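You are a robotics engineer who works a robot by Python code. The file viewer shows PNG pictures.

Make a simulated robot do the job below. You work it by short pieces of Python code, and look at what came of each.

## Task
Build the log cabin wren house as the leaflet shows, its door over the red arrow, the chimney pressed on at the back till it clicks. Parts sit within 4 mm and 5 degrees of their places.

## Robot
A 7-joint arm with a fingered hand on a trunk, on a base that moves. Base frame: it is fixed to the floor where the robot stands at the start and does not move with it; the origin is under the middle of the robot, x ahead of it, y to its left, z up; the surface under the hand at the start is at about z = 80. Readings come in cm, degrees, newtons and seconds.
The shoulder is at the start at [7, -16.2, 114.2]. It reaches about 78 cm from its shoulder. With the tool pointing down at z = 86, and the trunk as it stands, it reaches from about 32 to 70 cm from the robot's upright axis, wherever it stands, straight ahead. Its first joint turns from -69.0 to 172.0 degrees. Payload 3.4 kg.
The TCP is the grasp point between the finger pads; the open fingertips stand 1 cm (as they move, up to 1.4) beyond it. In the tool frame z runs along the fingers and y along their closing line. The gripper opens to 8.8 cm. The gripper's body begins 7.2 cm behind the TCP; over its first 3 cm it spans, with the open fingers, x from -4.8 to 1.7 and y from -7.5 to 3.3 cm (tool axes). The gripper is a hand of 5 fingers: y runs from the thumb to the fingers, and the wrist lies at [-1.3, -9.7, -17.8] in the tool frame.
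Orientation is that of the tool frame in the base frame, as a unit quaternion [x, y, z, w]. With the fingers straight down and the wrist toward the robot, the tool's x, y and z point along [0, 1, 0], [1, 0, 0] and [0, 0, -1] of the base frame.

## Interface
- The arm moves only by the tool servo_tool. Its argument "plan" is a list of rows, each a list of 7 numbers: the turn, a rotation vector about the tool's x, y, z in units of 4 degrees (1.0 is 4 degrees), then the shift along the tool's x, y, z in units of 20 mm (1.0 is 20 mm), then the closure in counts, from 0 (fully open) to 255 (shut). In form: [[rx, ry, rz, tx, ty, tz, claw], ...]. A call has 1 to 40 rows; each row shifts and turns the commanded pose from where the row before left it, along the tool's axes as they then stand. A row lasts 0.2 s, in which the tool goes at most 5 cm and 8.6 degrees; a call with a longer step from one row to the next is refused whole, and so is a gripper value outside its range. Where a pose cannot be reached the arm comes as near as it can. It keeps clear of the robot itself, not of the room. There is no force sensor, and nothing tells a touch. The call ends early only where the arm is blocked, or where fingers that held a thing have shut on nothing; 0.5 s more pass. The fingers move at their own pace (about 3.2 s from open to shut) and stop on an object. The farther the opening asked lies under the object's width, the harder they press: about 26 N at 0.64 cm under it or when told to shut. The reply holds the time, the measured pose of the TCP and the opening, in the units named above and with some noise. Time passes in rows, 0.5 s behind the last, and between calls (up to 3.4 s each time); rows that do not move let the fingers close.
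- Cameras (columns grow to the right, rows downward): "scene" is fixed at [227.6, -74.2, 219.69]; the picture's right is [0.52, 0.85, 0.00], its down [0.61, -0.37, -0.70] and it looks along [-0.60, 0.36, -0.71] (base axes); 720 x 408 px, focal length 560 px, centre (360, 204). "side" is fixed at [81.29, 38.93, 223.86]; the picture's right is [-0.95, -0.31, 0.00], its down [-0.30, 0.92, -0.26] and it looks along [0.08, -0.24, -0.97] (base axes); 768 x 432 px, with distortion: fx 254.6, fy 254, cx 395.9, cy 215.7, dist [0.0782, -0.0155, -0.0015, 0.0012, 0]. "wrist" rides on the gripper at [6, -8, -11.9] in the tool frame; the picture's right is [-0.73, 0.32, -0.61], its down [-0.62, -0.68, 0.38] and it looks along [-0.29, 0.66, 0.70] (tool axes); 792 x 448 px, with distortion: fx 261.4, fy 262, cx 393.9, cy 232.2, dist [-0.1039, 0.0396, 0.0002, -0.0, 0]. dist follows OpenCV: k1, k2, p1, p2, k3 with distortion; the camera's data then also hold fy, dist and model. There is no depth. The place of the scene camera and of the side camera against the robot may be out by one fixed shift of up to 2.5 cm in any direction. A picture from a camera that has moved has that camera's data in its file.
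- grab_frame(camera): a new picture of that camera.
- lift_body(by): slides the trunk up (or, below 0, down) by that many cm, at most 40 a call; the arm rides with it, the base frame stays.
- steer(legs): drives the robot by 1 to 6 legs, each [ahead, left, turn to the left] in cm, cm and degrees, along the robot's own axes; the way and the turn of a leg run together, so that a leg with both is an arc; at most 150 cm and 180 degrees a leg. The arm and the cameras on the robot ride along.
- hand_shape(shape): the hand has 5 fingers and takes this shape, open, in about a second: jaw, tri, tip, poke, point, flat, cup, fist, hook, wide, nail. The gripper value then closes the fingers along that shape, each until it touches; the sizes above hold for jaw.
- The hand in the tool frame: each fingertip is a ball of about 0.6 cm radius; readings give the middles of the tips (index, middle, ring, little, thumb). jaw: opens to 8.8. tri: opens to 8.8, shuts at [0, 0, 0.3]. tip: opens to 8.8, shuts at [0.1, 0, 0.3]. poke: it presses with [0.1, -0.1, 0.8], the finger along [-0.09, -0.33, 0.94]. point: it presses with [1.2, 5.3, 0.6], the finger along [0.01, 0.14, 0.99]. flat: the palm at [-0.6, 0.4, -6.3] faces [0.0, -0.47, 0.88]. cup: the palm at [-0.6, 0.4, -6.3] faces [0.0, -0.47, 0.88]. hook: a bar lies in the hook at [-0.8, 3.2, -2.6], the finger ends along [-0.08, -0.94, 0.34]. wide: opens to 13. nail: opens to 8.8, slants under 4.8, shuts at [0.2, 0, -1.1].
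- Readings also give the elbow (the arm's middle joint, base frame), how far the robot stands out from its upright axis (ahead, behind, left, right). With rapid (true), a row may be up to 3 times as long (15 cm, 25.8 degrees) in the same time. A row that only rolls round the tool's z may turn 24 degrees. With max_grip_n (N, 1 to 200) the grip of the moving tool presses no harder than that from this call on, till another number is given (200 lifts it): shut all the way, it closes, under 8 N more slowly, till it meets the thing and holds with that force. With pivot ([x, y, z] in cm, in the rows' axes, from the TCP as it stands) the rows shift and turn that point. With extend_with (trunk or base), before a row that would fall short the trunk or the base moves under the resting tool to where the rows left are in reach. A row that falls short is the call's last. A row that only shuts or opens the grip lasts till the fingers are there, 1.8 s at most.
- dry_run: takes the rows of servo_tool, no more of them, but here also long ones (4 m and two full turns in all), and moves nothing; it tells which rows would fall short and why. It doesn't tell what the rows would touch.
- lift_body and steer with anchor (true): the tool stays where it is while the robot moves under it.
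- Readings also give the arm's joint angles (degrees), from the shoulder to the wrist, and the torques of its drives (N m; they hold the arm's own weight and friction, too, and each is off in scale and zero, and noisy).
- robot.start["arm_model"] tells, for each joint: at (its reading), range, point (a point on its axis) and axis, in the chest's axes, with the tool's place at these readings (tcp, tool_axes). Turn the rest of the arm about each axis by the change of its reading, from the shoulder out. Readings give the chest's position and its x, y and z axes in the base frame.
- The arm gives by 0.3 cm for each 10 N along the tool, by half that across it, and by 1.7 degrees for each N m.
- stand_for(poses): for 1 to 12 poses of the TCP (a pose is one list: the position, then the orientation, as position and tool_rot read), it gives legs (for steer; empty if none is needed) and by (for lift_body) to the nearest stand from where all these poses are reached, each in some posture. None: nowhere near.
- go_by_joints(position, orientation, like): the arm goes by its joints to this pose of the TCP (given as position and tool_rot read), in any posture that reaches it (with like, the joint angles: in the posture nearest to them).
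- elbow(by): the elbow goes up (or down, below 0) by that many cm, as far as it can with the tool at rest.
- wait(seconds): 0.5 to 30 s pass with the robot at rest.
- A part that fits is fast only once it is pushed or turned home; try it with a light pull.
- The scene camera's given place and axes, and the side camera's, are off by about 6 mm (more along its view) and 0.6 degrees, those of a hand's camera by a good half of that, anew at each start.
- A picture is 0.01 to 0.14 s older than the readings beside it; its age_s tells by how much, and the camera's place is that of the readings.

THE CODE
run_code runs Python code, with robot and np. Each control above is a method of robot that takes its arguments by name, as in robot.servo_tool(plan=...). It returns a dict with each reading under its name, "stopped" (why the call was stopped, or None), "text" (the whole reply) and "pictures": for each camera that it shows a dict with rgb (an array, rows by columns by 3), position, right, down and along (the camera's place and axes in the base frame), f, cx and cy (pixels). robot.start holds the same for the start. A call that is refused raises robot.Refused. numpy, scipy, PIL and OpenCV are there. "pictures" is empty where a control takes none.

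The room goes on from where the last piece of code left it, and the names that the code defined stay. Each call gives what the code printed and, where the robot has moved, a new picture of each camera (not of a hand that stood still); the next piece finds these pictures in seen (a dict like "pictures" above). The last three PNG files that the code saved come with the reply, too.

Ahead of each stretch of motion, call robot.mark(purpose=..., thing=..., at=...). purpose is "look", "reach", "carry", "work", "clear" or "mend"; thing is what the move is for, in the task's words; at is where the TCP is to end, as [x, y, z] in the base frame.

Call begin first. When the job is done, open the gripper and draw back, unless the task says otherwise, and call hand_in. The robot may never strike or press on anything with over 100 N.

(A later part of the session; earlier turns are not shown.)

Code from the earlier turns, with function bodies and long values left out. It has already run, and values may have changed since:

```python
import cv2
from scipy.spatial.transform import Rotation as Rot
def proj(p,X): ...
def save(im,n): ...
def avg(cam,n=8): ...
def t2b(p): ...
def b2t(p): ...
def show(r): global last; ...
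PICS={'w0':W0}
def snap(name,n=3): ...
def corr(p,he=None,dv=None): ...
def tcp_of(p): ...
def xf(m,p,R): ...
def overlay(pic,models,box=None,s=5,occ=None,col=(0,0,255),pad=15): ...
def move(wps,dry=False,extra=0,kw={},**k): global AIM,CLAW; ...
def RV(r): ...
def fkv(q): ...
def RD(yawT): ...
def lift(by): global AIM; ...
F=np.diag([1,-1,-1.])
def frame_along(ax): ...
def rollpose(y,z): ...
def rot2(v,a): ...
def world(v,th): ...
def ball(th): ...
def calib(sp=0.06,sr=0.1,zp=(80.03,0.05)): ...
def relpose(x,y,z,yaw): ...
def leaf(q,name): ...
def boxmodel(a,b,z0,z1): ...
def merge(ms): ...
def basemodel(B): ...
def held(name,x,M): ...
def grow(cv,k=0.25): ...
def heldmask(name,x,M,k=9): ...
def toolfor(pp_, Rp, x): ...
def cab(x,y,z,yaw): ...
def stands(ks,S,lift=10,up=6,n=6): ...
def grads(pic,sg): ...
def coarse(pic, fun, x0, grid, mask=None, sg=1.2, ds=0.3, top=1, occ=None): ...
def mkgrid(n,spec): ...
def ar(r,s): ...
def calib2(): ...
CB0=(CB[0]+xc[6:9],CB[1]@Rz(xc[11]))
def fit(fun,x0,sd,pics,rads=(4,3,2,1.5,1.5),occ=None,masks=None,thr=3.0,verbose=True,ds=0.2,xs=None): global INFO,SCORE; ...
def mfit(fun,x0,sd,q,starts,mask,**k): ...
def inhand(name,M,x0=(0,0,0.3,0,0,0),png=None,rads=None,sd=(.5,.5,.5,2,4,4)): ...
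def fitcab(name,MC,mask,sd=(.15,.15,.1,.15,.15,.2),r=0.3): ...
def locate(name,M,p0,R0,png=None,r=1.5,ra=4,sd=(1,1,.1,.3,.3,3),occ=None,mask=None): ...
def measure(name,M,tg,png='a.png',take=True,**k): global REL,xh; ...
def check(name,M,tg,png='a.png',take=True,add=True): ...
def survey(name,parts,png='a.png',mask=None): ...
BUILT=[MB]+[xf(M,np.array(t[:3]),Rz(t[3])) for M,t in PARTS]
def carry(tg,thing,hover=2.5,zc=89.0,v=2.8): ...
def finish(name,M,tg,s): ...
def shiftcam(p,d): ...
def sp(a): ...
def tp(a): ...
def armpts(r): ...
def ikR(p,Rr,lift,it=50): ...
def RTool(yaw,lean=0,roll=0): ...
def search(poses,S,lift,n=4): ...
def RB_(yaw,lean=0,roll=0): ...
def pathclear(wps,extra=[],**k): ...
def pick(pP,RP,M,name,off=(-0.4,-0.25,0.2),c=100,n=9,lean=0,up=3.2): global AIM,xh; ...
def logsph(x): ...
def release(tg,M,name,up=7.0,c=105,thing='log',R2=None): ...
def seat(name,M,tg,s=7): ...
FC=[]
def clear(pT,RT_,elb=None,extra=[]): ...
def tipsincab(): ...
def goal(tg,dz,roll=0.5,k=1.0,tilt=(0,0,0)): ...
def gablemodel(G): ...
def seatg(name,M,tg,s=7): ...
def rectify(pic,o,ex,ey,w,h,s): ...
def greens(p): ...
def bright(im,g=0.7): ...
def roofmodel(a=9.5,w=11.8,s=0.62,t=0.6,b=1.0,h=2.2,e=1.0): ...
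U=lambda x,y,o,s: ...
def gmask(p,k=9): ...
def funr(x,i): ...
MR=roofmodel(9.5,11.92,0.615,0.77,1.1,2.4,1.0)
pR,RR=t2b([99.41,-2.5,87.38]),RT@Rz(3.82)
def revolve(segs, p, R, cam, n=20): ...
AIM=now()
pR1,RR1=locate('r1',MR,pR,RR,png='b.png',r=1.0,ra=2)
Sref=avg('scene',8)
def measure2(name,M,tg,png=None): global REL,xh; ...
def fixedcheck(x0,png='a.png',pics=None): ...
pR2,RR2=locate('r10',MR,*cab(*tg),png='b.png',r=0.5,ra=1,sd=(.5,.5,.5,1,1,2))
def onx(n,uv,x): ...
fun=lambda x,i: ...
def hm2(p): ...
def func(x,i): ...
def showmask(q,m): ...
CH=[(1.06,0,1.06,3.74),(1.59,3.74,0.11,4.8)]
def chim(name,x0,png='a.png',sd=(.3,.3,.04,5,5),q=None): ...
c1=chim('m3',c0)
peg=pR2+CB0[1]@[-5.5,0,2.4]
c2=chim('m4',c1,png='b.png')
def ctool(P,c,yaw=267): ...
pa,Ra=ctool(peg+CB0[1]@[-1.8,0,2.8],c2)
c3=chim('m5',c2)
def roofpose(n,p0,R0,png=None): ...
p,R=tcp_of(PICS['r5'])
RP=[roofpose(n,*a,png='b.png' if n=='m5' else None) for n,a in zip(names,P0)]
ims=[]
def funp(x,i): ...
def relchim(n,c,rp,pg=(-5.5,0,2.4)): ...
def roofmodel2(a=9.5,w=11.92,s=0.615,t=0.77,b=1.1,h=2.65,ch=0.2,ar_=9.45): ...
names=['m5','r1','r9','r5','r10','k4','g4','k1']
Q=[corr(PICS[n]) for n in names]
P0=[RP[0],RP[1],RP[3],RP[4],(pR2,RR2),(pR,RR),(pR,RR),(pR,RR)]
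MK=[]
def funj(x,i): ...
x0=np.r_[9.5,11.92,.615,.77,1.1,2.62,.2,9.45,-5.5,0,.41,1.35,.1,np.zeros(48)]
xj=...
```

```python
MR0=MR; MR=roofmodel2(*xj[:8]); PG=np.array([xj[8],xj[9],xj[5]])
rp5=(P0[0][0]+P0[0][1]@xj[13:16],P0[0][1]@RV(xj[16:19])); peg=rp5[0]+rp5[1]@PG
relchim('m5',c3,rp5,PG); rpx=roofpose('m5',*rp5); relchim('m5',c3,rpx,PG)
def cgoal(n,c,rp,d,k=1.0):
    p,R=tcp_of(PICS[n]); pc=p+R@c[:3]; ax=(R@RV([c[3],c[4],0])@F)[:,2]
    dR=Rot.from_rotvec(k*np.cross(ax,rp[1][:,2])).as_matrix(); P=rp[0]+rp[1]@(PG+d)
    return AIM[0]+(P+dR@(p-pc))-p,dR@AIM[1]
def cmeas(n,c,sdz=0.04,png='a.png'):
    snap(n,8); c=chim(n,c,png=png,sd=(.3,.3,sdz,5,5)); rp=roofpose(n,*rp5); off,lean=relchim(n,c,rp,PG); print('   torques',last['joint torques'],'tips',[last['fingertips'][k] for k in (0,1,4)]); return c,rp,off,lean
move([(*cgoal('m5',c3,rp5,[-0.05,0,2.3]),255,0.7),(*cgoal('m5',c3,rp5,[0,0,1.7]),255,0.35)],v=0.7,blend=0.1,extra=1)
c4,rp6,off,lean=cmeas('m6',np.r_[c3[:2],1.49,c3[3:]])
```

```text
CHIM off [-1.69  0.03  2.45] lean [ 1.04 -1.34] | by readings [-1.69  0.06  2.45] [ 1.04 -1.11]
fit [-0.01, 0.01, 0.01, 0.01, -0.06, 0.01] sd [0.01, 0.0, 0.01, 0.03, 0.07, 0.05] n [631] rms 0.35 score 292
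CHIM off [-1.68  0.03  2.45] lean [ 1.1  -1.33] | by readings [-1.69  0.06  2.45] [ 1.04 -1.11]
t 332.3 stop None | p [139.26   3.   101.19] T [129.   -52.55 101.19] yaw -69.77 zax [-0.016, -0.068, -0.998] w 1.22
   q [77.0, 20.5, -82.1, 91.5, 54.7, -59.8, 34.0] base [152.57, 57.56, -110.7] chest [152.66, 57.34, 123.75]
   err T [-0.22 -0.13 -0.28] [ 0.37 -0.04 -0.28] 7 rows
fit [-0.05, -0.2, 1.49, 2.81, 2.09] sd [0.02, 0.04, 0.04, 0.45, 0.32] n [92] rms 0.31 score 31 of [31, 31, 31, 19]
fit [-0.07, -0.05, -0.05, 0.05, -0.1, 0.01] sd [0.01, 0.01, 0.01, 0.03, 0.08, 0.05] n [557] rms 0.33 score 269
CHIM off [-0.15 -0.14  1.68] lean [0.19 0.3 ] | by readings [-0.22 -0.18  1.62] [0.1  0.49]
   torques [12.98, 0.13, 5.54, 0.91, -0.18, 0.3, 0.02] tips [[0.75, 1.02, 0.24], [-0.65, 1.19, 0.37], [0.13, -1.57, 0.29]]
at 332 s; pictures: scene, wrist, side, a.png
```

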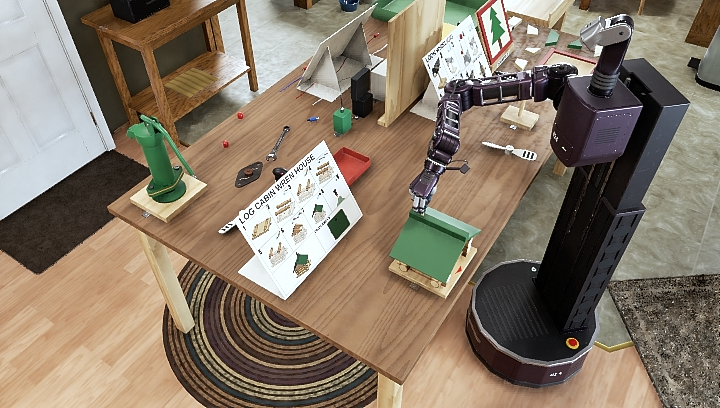

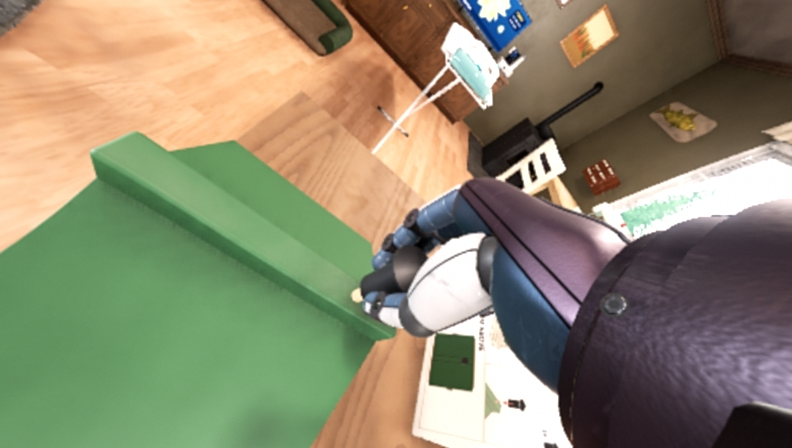

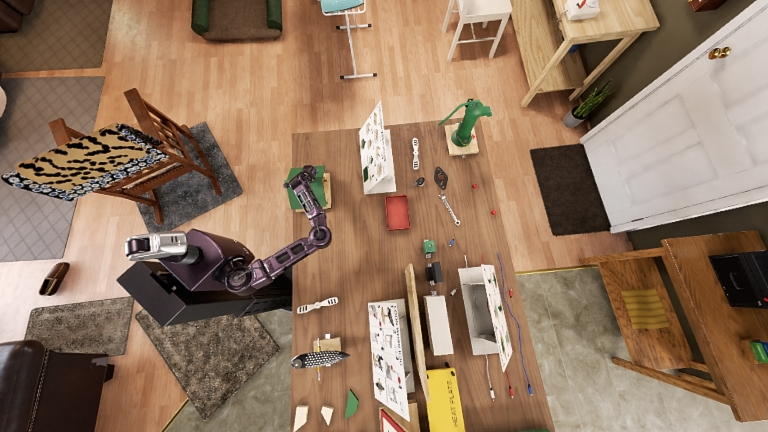

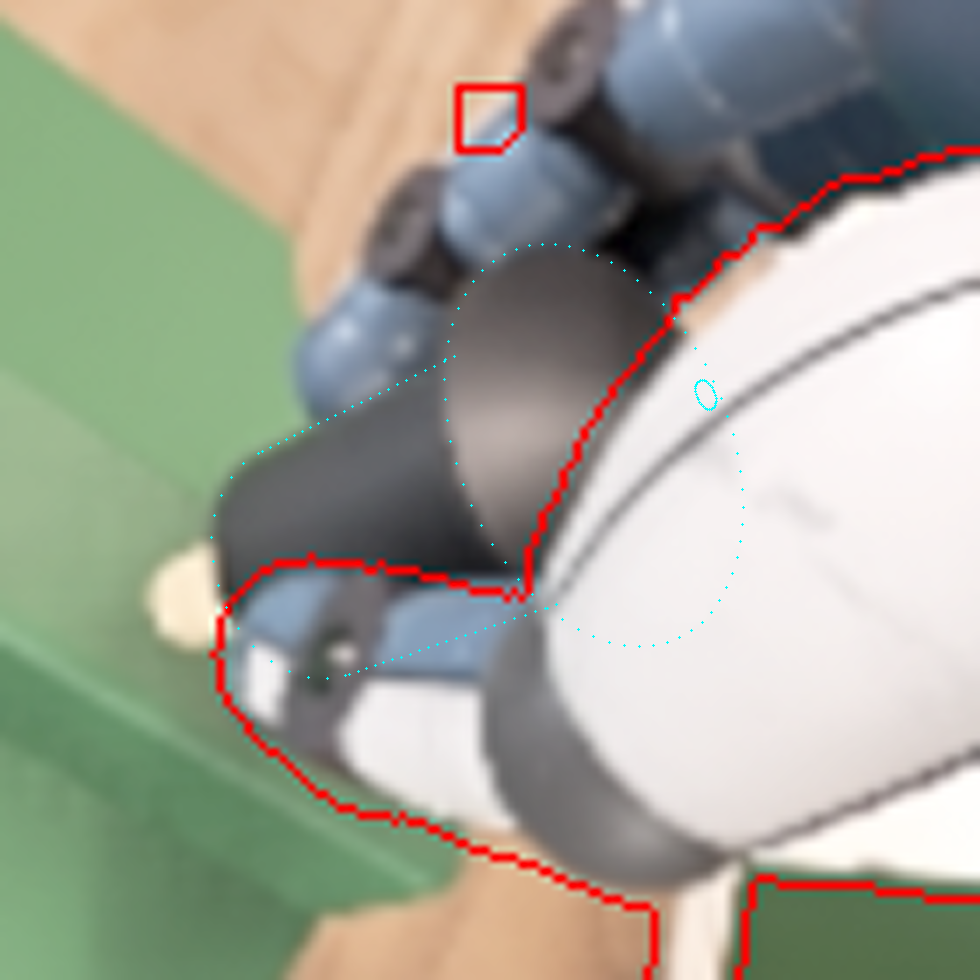

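```python
cc=np.array([-0.045,-0.22,1.49,3.05,2.13])
move([(*cgoal('m6',cc,rp6,[0,0,1.42],k=0),255)],v=0.2,extra=1)
c5,rp7,off,lean=cmeas('m7',cc,png=None)
def pegview(n,c,rp,png='a.png'):
    q=corr(PICS[n]); p,R=tcp_of(PICS[n]); q['rgb']=bright(q['rgb'])
    save(overlay(q,[revolve(CH,p+R@c[:3],R@RV([c[3],c[4],0])@F,q['position'],32),xf(MR,*rp),revolve([(.4,0,.4,1.35)],rp[0]+rp[1]@PG,rp[1],q['position'],16)],box=(320,230,440,350),s=8,col=(255,0,0)),png)
pegview('m7',c5,rp7)
```

```text
t 333.4 stop None | p [139.34   3.28 101.09] T [129.18 -52.33 101.09] yaw -69.88 zax [-0.016, -0.068, -0.998] w 1.22
   q [76.8, 20.7, -82.2, 92.1, 54.3, -59.9, 34.4] base [152.57, 57.56, -110.7] chest [152.66, 57.35, 123.75]
   err T [-0.17  0.02 -0.12] [ 0.42 -0.03 -0.25] 4 rows
fit [-0.05, -0.2, 1.49, 2.89, 2.06] sd [0.02, 0.04, 0.04, 0.45, 0.32] n [92] rms 0.31 score 32 of [32, 32, 19, 32]
fit [0.04, 0.06, -0.01, 0.12, -0.06, 0.04] sd [0.01, 0.01, 0.01, 0.03, 0.08, 0.06] n [546] rms 0.33 score 270
CHIM off [-0.07  0.03  1.55] lean [0.17 0.24] | by readings [-0.03  0.08  1.53] [0.12 0.37]
   torques [12.93, -0.73, 5.61, 0.89, -0.1, 0.26, 0.03] tips [[0.75, 1.02, 0.24], [-0.65, 1.19, 0.37], [0.13, -1.57, 0.29]]
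at 333 s; pictures: scene, wrist, side, a.png
```

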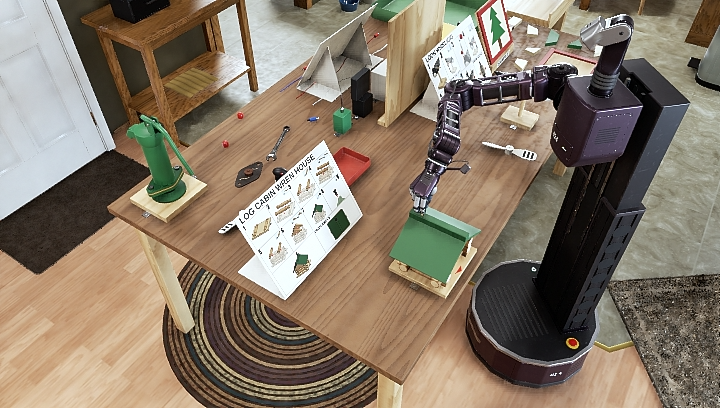

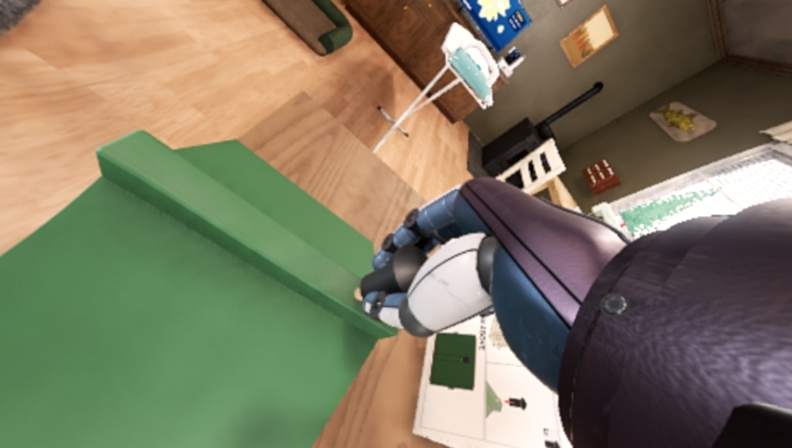

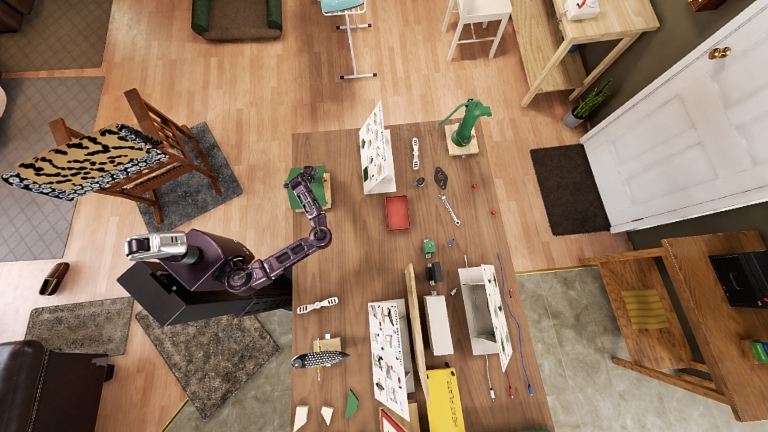

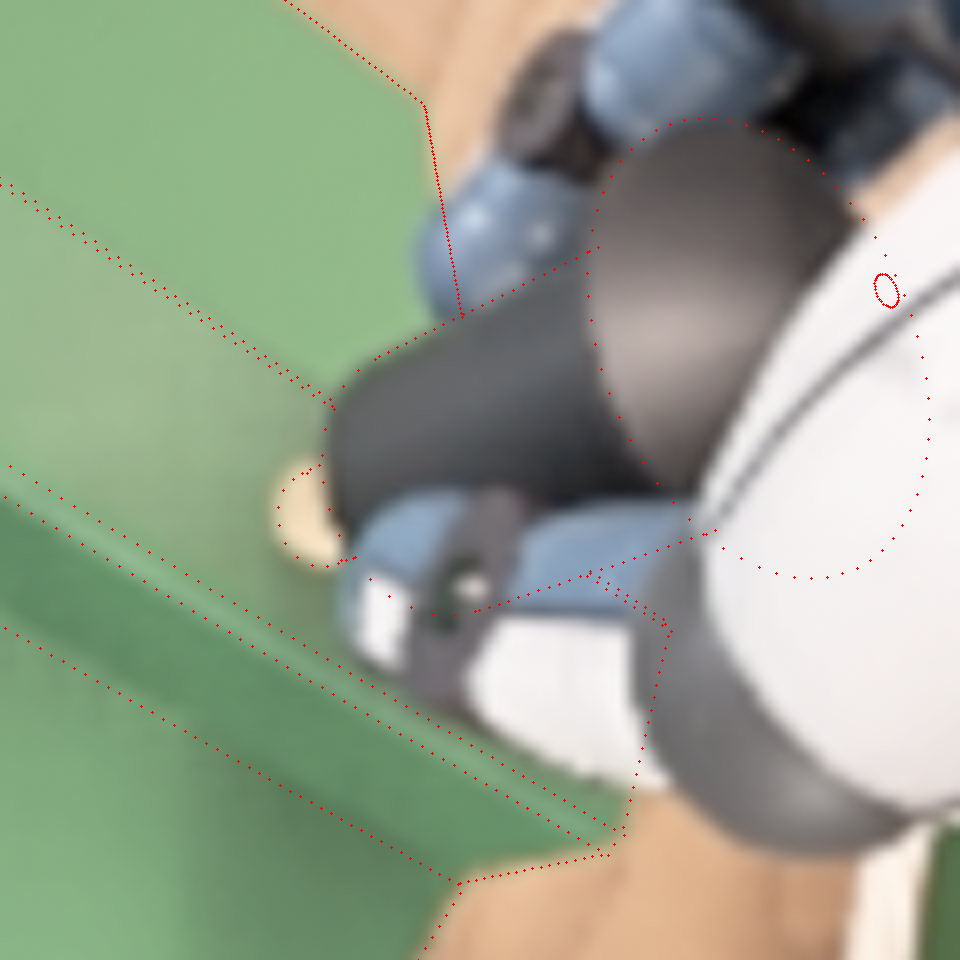

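```python
robot.mark(purpose='work',thing='chimney',at=(peg+[0,0,1.5]).tolist())
move([(*cgoal('m7',cc,rp7,[0.02,0,1.4],k=0),255),(*cgoal('m7',cc,rp7,[0.02,0,0.75],k=0),255)],v=0.22,blend=0,extra=1)
c6,rp8,off,lean=cmeas('m8',cc,sdz=0.08,png=None); pegview('m8',c6,rp8)
```

```text
t 334.8 stop None | p [139.38   3.3  100.34] T [129.23 -52.33 100.34] yaw -69.88 zax [-0.016, -0.068, -0.998] w 1.22
   q [75.9, 20.5, -82.5, 91.7, 53.3, -59.3, 34.6] base [152.57, 57.56, -110.7] chest [152.66, 57.38, 123.75]
   err T [-0.03 -0.06 -0.15] [ 0.37 -0.04 -0.31] 6 rows
fit [-0.02, -0.26, 1.46, 3.44, 2.68] sd [0.03, 0.05, 0.07, 0.5, 0.36] n [93] rms 0.35 score 28 of [28, 28, 28, 28]
fit [0.1, -0.06, -0.01, 0.08, -0.08, 0.03] sd [0.01, 0.01, 0.01, 0.03, 0.08, 0.06] n [499] rms 0.30 score 242
CHIM off [0.14 0.06 0.75] lean [-0.48 -0.24] | by readings [ 0.24 -0.01  0.73] [-0.55 -0.08]
   torques [12.62, -0.37, 5.59, 0.91, -0.21, 0.26, 0.01] tips [[0.75, 1.02, 0.24], [-0.65, 1.19, 0.37], [0.13, -1.57, 0.29]]
at 335 s; pictures: scene, wrist, side, a.png
```

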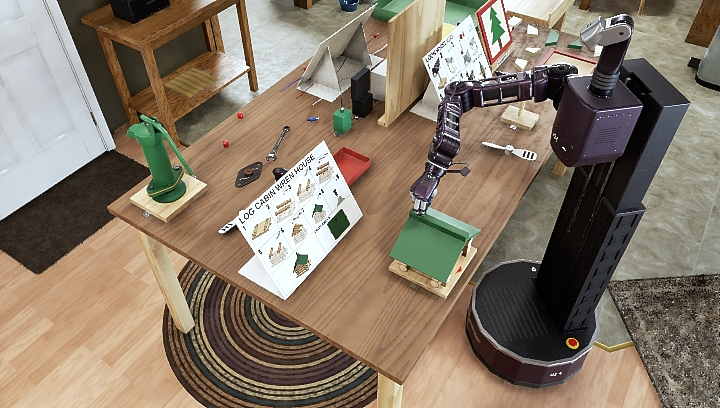

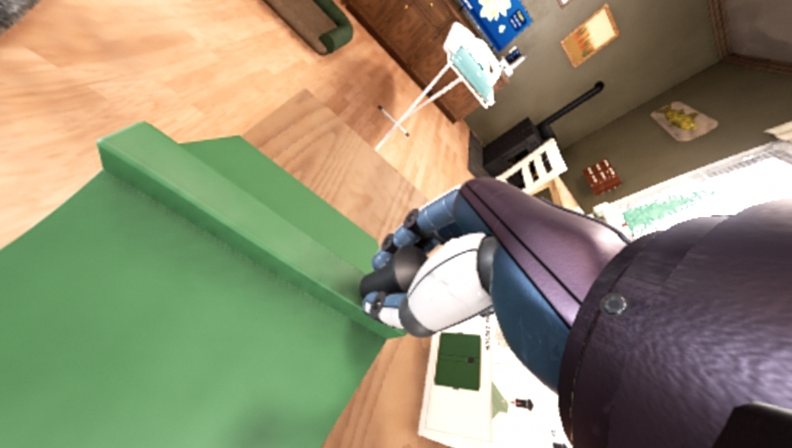

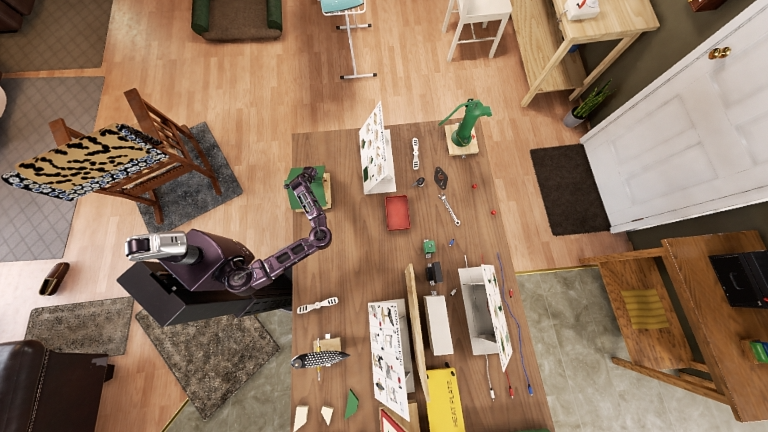

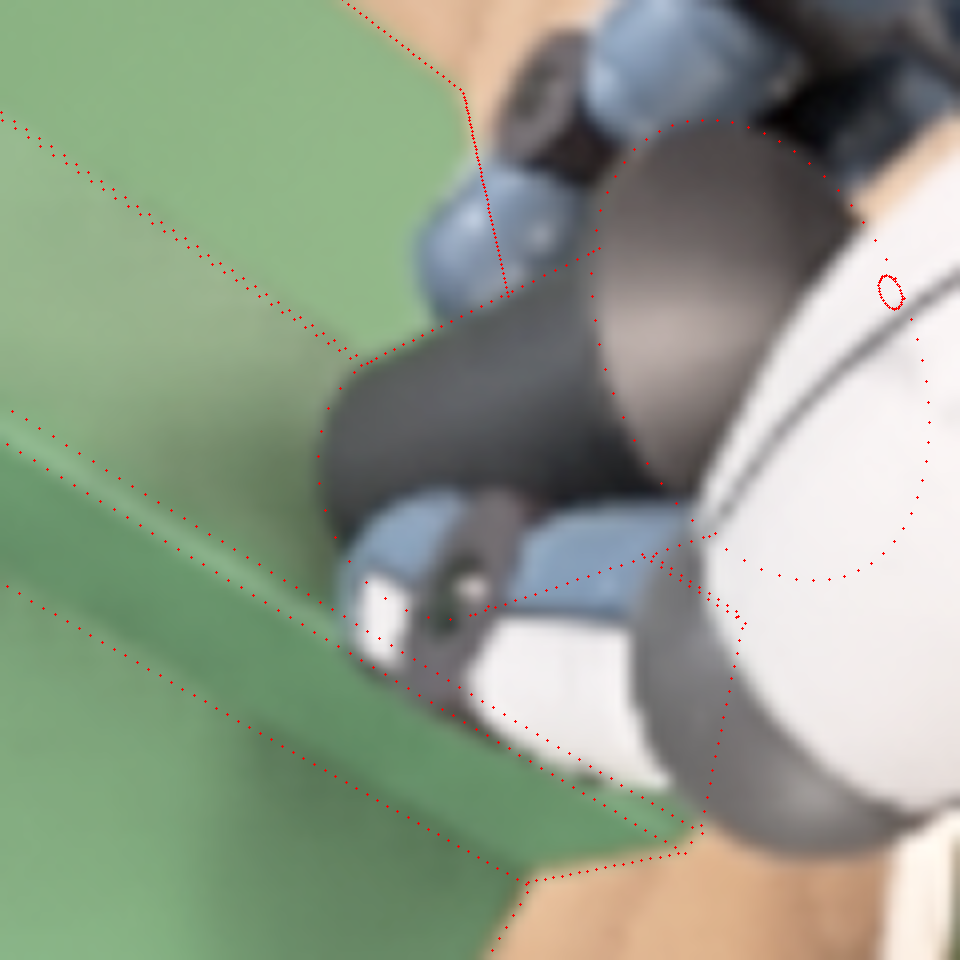

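```python
T0q=np.mean([PICS[n]['r']['joint torques'] for n in ('m6','m7','m8')],0)
def force(r=None):
    r=r or last; a,b,P_,A_=fkv(np.array([r['joint angles']],float)); J=np.cross(A_,a[:,None]-P_)[0]/100
    W=1/np.array([.4,.45,.3,.12,.06,.05,.04]); d=np.array(r['joint torques'])-T0q
    f=-np.linalg.lstsq(J*W[:,None],d*W,rcond=None)[0]; f=b2t(np.array(r['chest axes']).T@f); print('   force on hand T',f.round(1),'dtau',d.round(2)); return f
force()
move([(*cgoal('m8',cc,rp8,[0.03,0,0.45],k=0),255),(*cgoal('m8',cc,rp8,[0.03,0,-0.15],k=0),255)],v=0.2,blend=0,extra=1); force()
c7,rp9,off,lean=cmeas('m9',cc,sdz=0.1,png=None); pegview('m9',c7,rp9); print(last['text'][:120])
```

```text
force on hand T [0.1 0.1 0.1] dtau [-0.22 -0.05  0.01  0.01 -0.05 -0.01 -0.01]
t 336.3 stop None | p [139.51   3.26  99.72] T [129.33 -52.41  99.72] yaw -69.76 zax [-0.016, -0.072, -0.997] w 1.22
   q [75.1, 20.4, -82.6, 91.2, 52.6, -58.5, 34.4] base [152.57, 57.56, -110.7] chest [152.62, 57.54, 123.93]
   err T [ 0.   -0.11  0.17] [ 0.23 -0.03 -0.13] 7 rows
   force on hand T [0.6 0.9 5.3] dtau [-2.08  0.44 -2.01 -0.74  0.06 -0.4  -0.09]
fit [-0.06, -0.24, 1.45, 3.96, 2.64] sd [0.03, 0.05, 0.09, 0.49, 0.33] n [86] rms 0.32 score 31 of [31, 31, 31, 31]
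fit [0.02, -0.12, 0.02, 0.11, -0.19, 0.24] sd [0.01, 0.01, 0.01, 0.03, 0.09, 0.07] n [467] rms 0.33 score 234
CHIM off [0.13 0.05 0.18] lean [-0.35 -0.6 ] | by readings [ 0.13 -0.09  0.18] [-0.53 -0.47]
   torques [10.76, 0.12, 3.57, 0.16, -0.1, -0.13, -0.07] tips [[0.68, 0.92, 0.33], [-0.72, 1.25, 0.28], [0.09, -1.42, 0.17]]
time: 336.3
position: [139.51, 3.26, 99.72]
tool_rot: [0.984, 0.175, -0.014, 0.034]
gripper_width: 1.22
shape: tri
finge
at 336 s; pictures: scene, wrist, side, a.png
```

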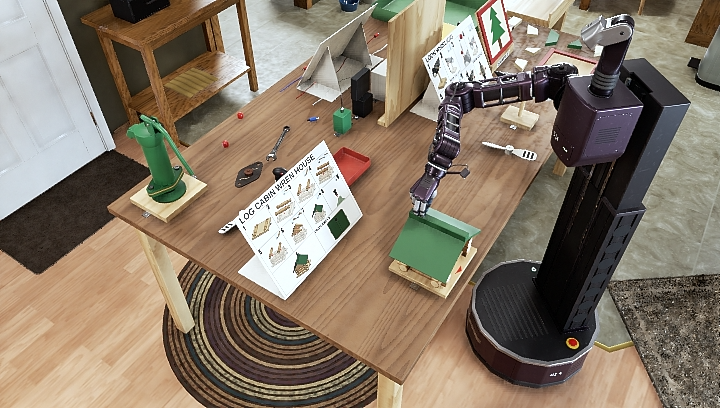

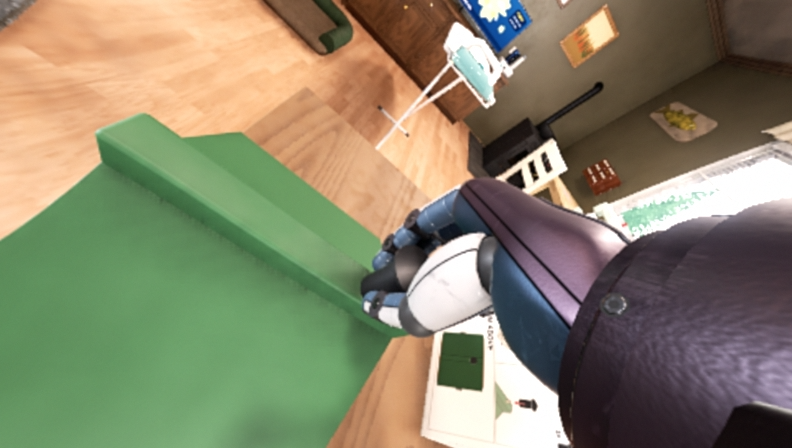

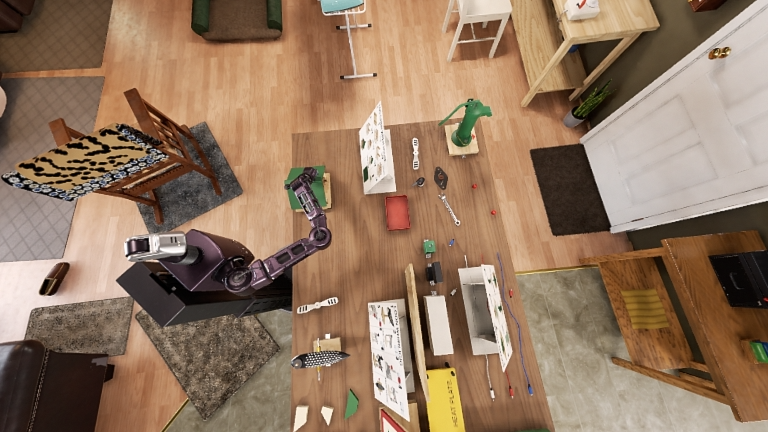

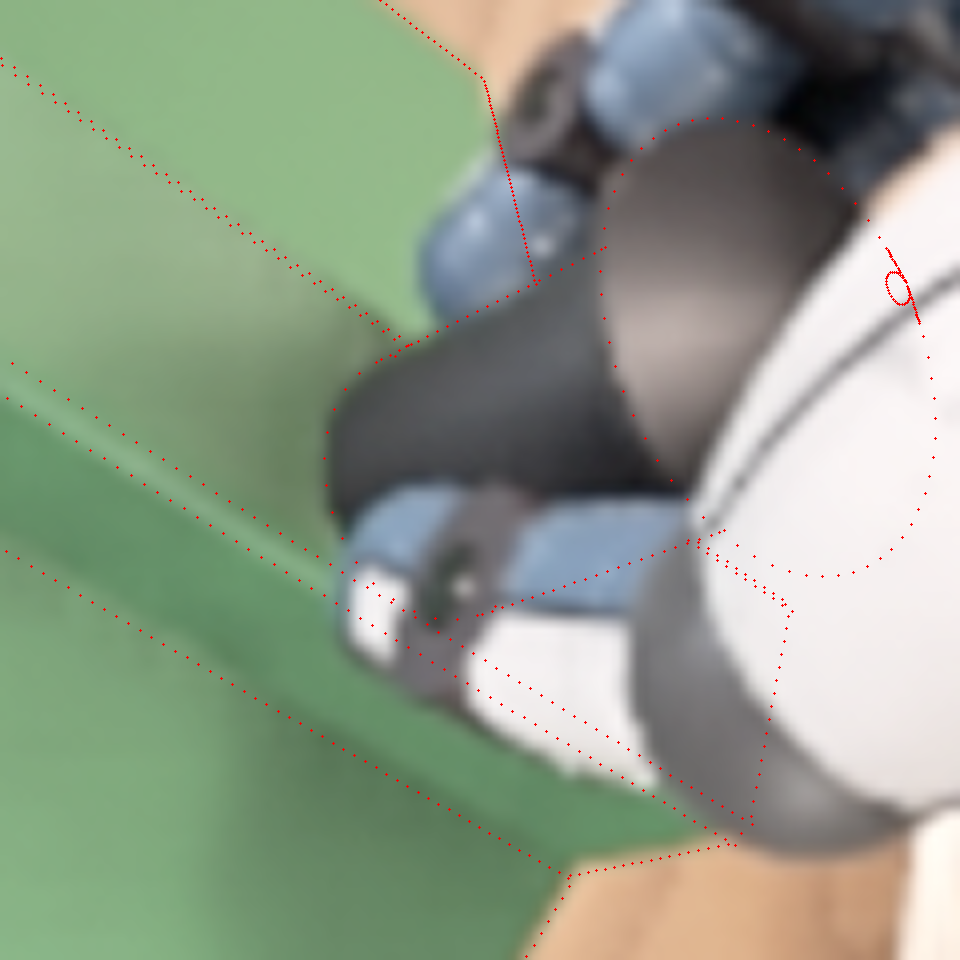

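```python
p,R=AIM
move([(p+[0,0,-0.5],R,255)],v=0.15,extra=1,kw=dict(max_grip_n=20)); force()
c8,rp10,off,lean=cmeas('m10',c7,sdz=0.15,png=None); pegview('m10',c8,rp10)
```

```text
t 337.5 stop None | p [139.59   3.24  99.62] T [129.4  -52.46  99.62] yaw -69.76 zax [-0.013, -0.075, -0.997] w 1.12
   q [74.7, 20.4, -82.6, 91.2, 52.0, -58.1, 34.5] base [152.57, 57.56, -110.7] chest [152.68, 57.74, 123.87]
   err T [ 0.07 -0.03  0.47] [-0.35  0.06 -0.25] 6 rows
   force on hand T [-0.4  1.7 11.6] dtau [-5.09  0.12 -4.61 -0.9   0.39 -0.75 -0.07]
fit [-0.08, -0.19, 1.36, 4.69, 2.53] sd [0.04, 0.07, 0.11, 0.57, 0.37] n [88] rms 0.33 score 27 of [27, 27, 27, 27]
fit [0.06, -0.1, -0.08, -0.0, -0.19, 0.21] sd [0.01, 0.01, 0.01, 0.03, 0.09, 0.07] n [473] rms 0.33 score 230
CHIM off [0.13 0.05 0.18] lean [-0.2  -0.88] | by readings [ 0.18 -0.07  0.08] [-0.39 -0.63]
   torques [7.75, -0.2, 0.97, 0.0, 0.23, -0.48, -0.05] tips [[0.75, 1.0, 0.31], [-0.72, 1.25, 0.28], [0.09, -1.42, 0.17]]
at 338 s; pictures: scene, wrist, side, a.png
```

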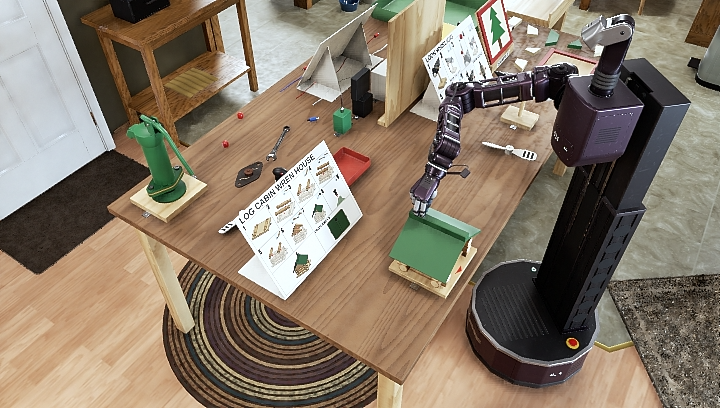

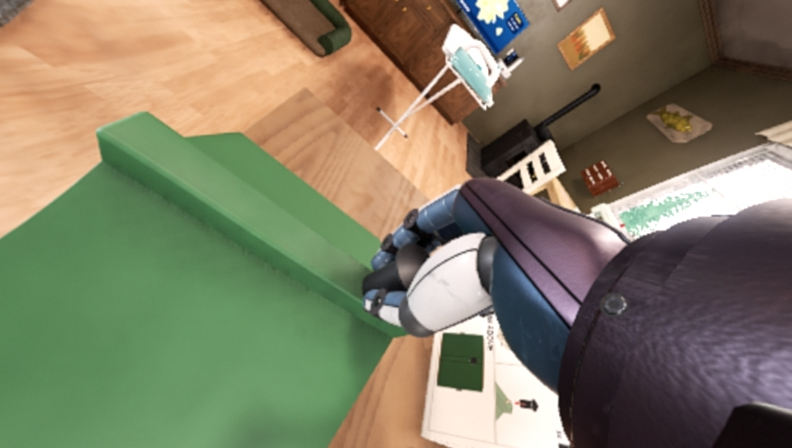

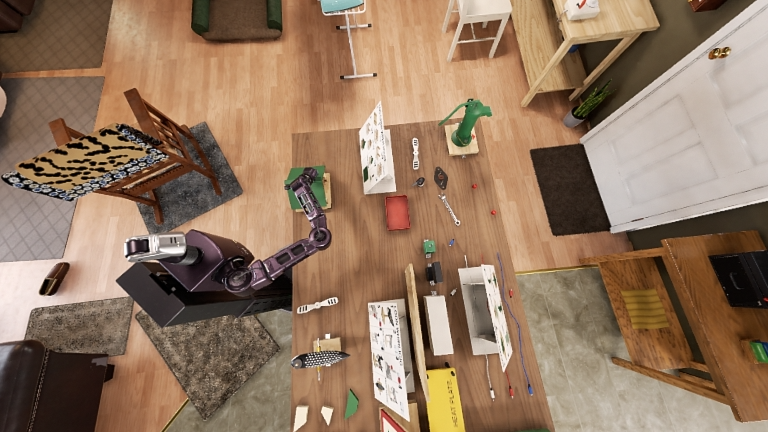

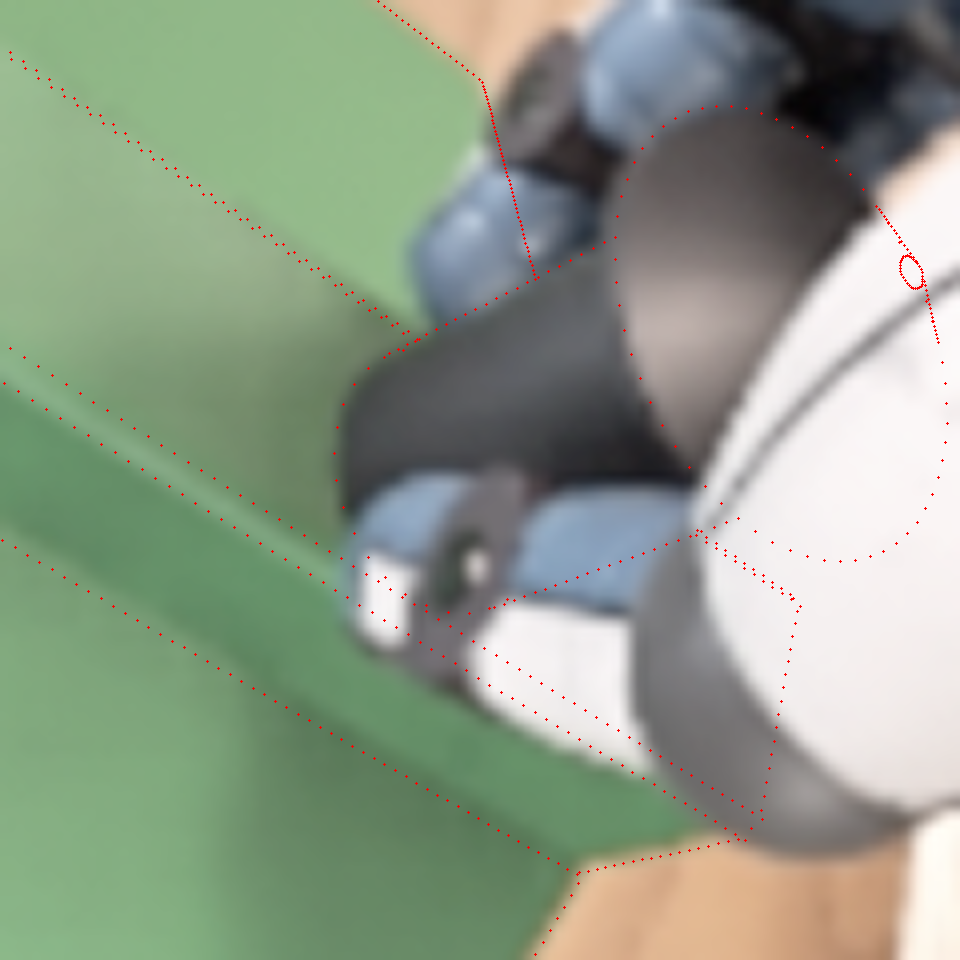

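```python
Sa=avg('scene',10)
p,R=AIM
move([(p+[0,0,-0.6]+t2b([-0.05,0,0]),R,255)],v=0.2,extra=1,kw=dict(max_grip_n=24)); force()
c9,rp11,off,lean=cmeas('m11',c8,sdz=0.15,png=None); pegview('m11',c9,rp11)
Sb=avg('scene',10)
save(np.hstack([cv2.resize(bright(s['rgb'][185:235,395:445]),None,fx=14,fy=14,interpolation=cv2.INTER_CUBIC) for s in (Sa,Sb)]),'b.png')
```

```text
t 339.0 stop None | p [139.67   3.44  99.45] T [129.55 -52.31  99.45] yaw -69.76 zax [-0.01, -0.079, -0.997] w 1.11
   q [74.2, 20.4, -82.7, 91.0, 51.5, -57.6, 34.5] base [152.57, 57.56, -110.7] chest [152.75, 57.78, 123.95]
   err T [0.21 0.07 0.9 ] [-0.51  0.08 -0.05] 6 rows
   force on hand T [ 1.9  2.3 15.2] dtau [-6.31  2.42 -6.1  -2.07  0.11 -1.22 -0.16]
fit [0.18, 0.1, 1.31, 9.57, -1.0] sd [0.07, 0.14, 0.12, 0.8, 0.58] n [81] rms 0.44 score 19 of [7, 19, 18, 10]
fit [-0.25, -0.03, 0.1, 0.08, -0.96, 0.36] sd [0.01, 0.01, 0.01, 0.03, 0.09, 0.07] n [455] rms 0.32 score 218
CHIM off [ 0.81 -0.22 -0.05] lean [ 3.67 -5.78] | by readings [ 0.51 -0.29 -0.03] [ 2.73 -5.62]
   torques [6.53, 2.1, -0.52, -1.17, -0.05, -0.95, -0.14] tips [[0.68, 0.46, 0.08], [-0.76, 1.39, 0.37], [-0.02, -1.2, 0.21]]
at 339 s; pictures: scene, wrist, side, a.png, b.png
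```

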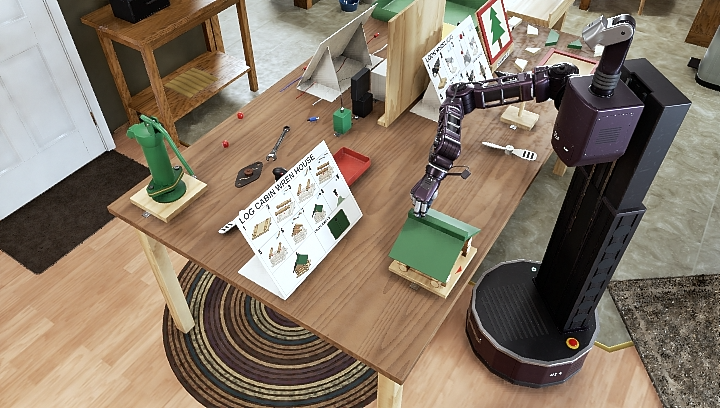

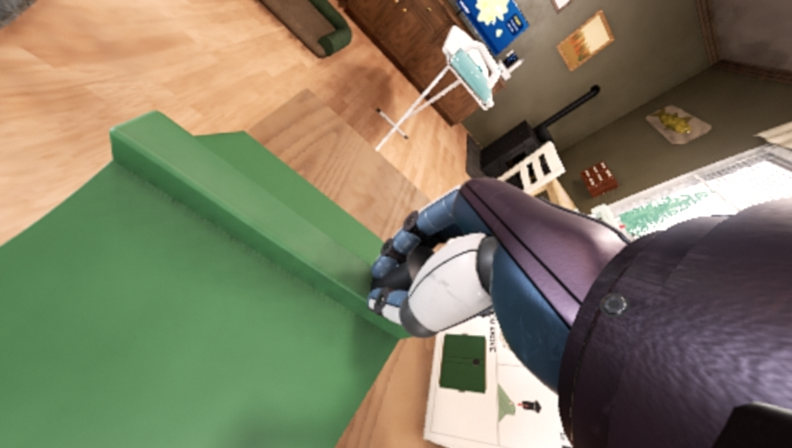

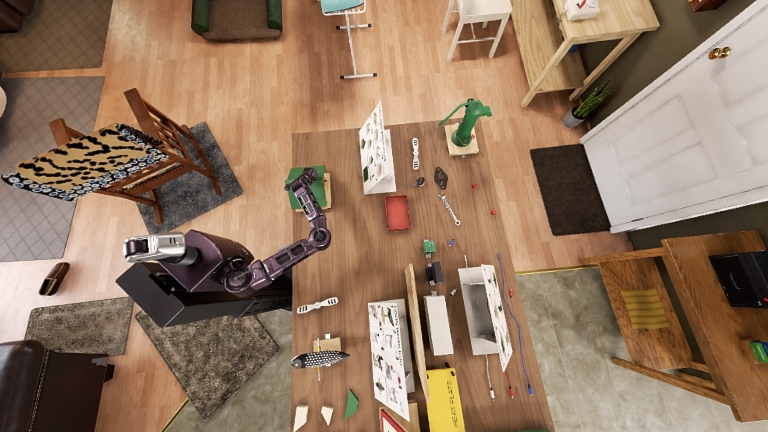

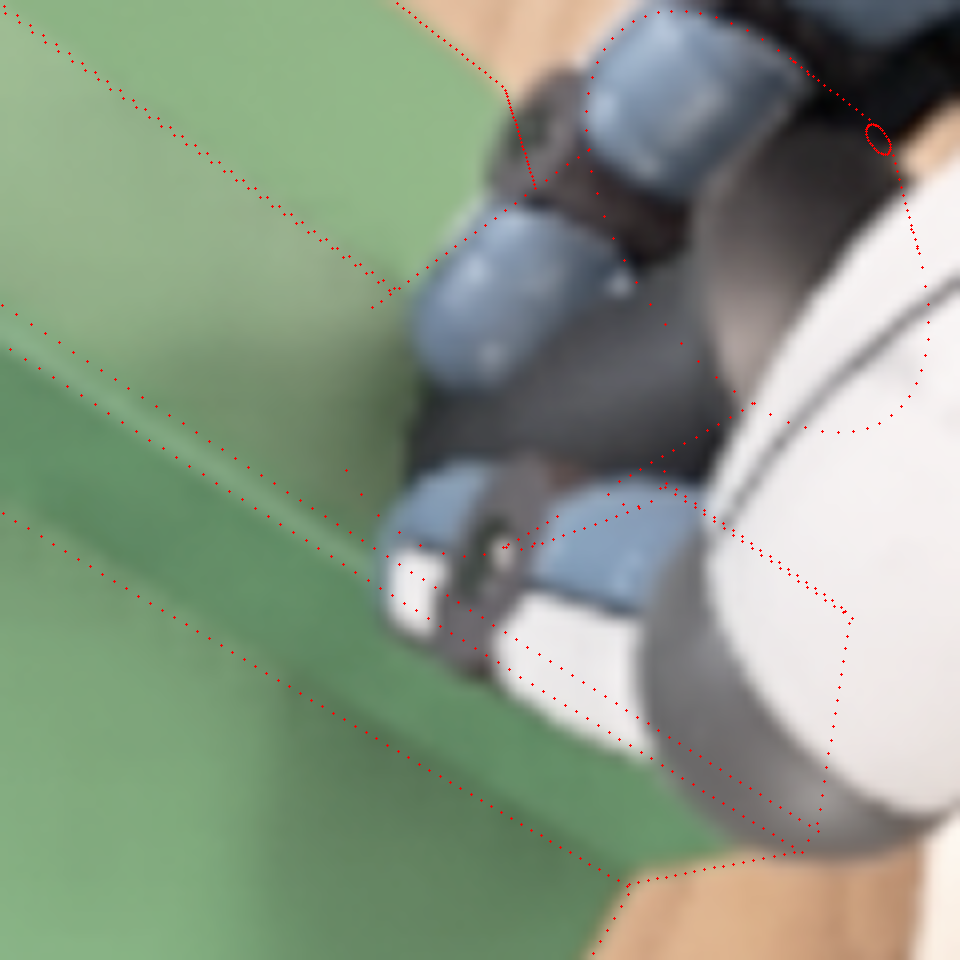

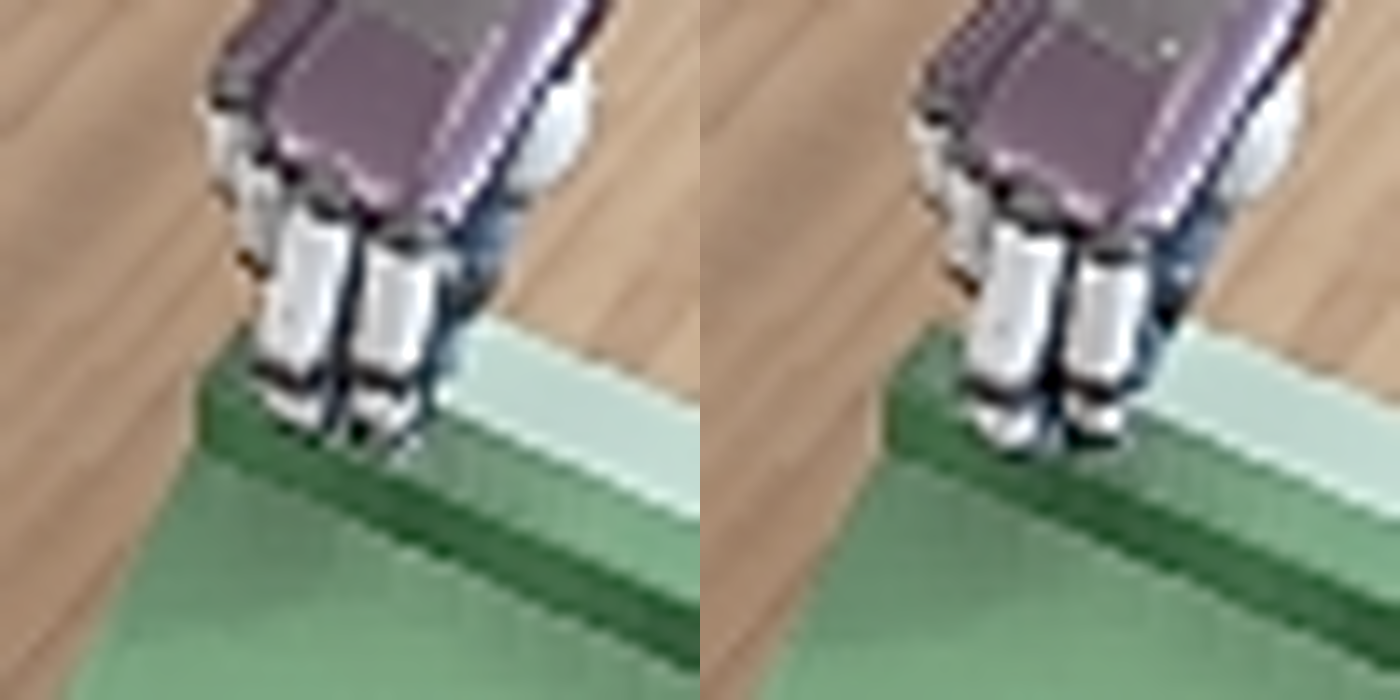

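```python
print('before'); x=fixedcheck(np.zeros(6),png='b.png',pics=(Sa,None))
def fixedcheck(x0,png='a.png',pics=None,sd=(.3,.3,.05,.3,.3,1)):
    MC=merge(BUILT[:11])
    S1=pics[0] if pics else avg('scene',10); Q=[corr(S1,FC[0]),corr(Sref,FC[0])]
    def fun(x,i):
        m=merge([MC,xf(MR,np.array([0,0,13.93])+x[3:6],RV(x[6:9]))]) if i==0 else MC
        return xf(m,CB0[0]+CB0[1]@x[:3],CB0[1])
    x=fit(fun,np.r_[0,0,0,x0],[.2,.2,.02,*sd],Q,rads=(2,1.5,1.2,1),ds=0.3)
    if png: save(overlay(Q[0],[fun(x,0)]),png)
    return x
fixedcheck(np.zeros(6),png=None,pics=(Sa,None),sd=(.3,.1,.3,1,1,1))
print('after'); fixedcheck(np.zeros(6),png=None,pics=(Sb,None),sd=(.3,.1,.3,1,1,1))
print('now'); fixedcheck(np.zeros(6),png='b.png',sd=(.3,.1,.3,1,1,1))
snap('m12',8); rp12=roofpose('m12',*rp5)
p,R=tcp_of(PICS['m12']); cp=R.T@(rp12[0]+rp12[1]@(PG+[0.13,0.05,0.18])-p); print(cp)
pegview('m12',np.r_[cp,4.7,3],rp12)
```

```text
before
fit [-0.11, -0.08, 0.01, -0.0, 0.07, 0.01, 0.09, 0.07, 0.28] sd [0.01, 0.02, 0.02, 0.03, 0.05, 0.05, 0.14, 0.24, 0.22] n [1229, 1740] rms 0.26 score 899
fit [-0.11, -0.08, 0.01, 0.04, -0.03, 0.13, 0.11, 0.19, 0.36] sd [0.01, 0.02, 0.02, 0.04, 0.09, 0.1, 0.16, 0.37, 0.26] n [1227, 1744] rms 0.26 score 899
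after
fit [-0.11, -0.09, 0.01, -0.17, -0.04, 0.14, 0.12, -0.34, 0.49] sd [0.01, 0.02, 0.02, 0.05, 0.09, 0.1, 0.16, 0.36, 0.26] n [1260, 1745] rms 0.26 score 902
now
fit [-0.11, -0.09, 0.01, -0.17, -0.04, 0.14, 0.12, -0.34, 0.49] sd [0.01, 0.02, 0.02, 0.05, 0.09, 0.1, 0.16, 0.36, 0.26] n [1255, 1739] rms 0.26 score 899
fit [-0.25, -0.03, 0.1, 0.08, -0.95, 0.37] sd [0.01, 0.01, 0.01, 0.03, 0.09, 0.07] n [454] rms 0.33 score 219
[-0.53 -0.09  1.1 ]
at 339 s; pictures: b.png, a.png
```

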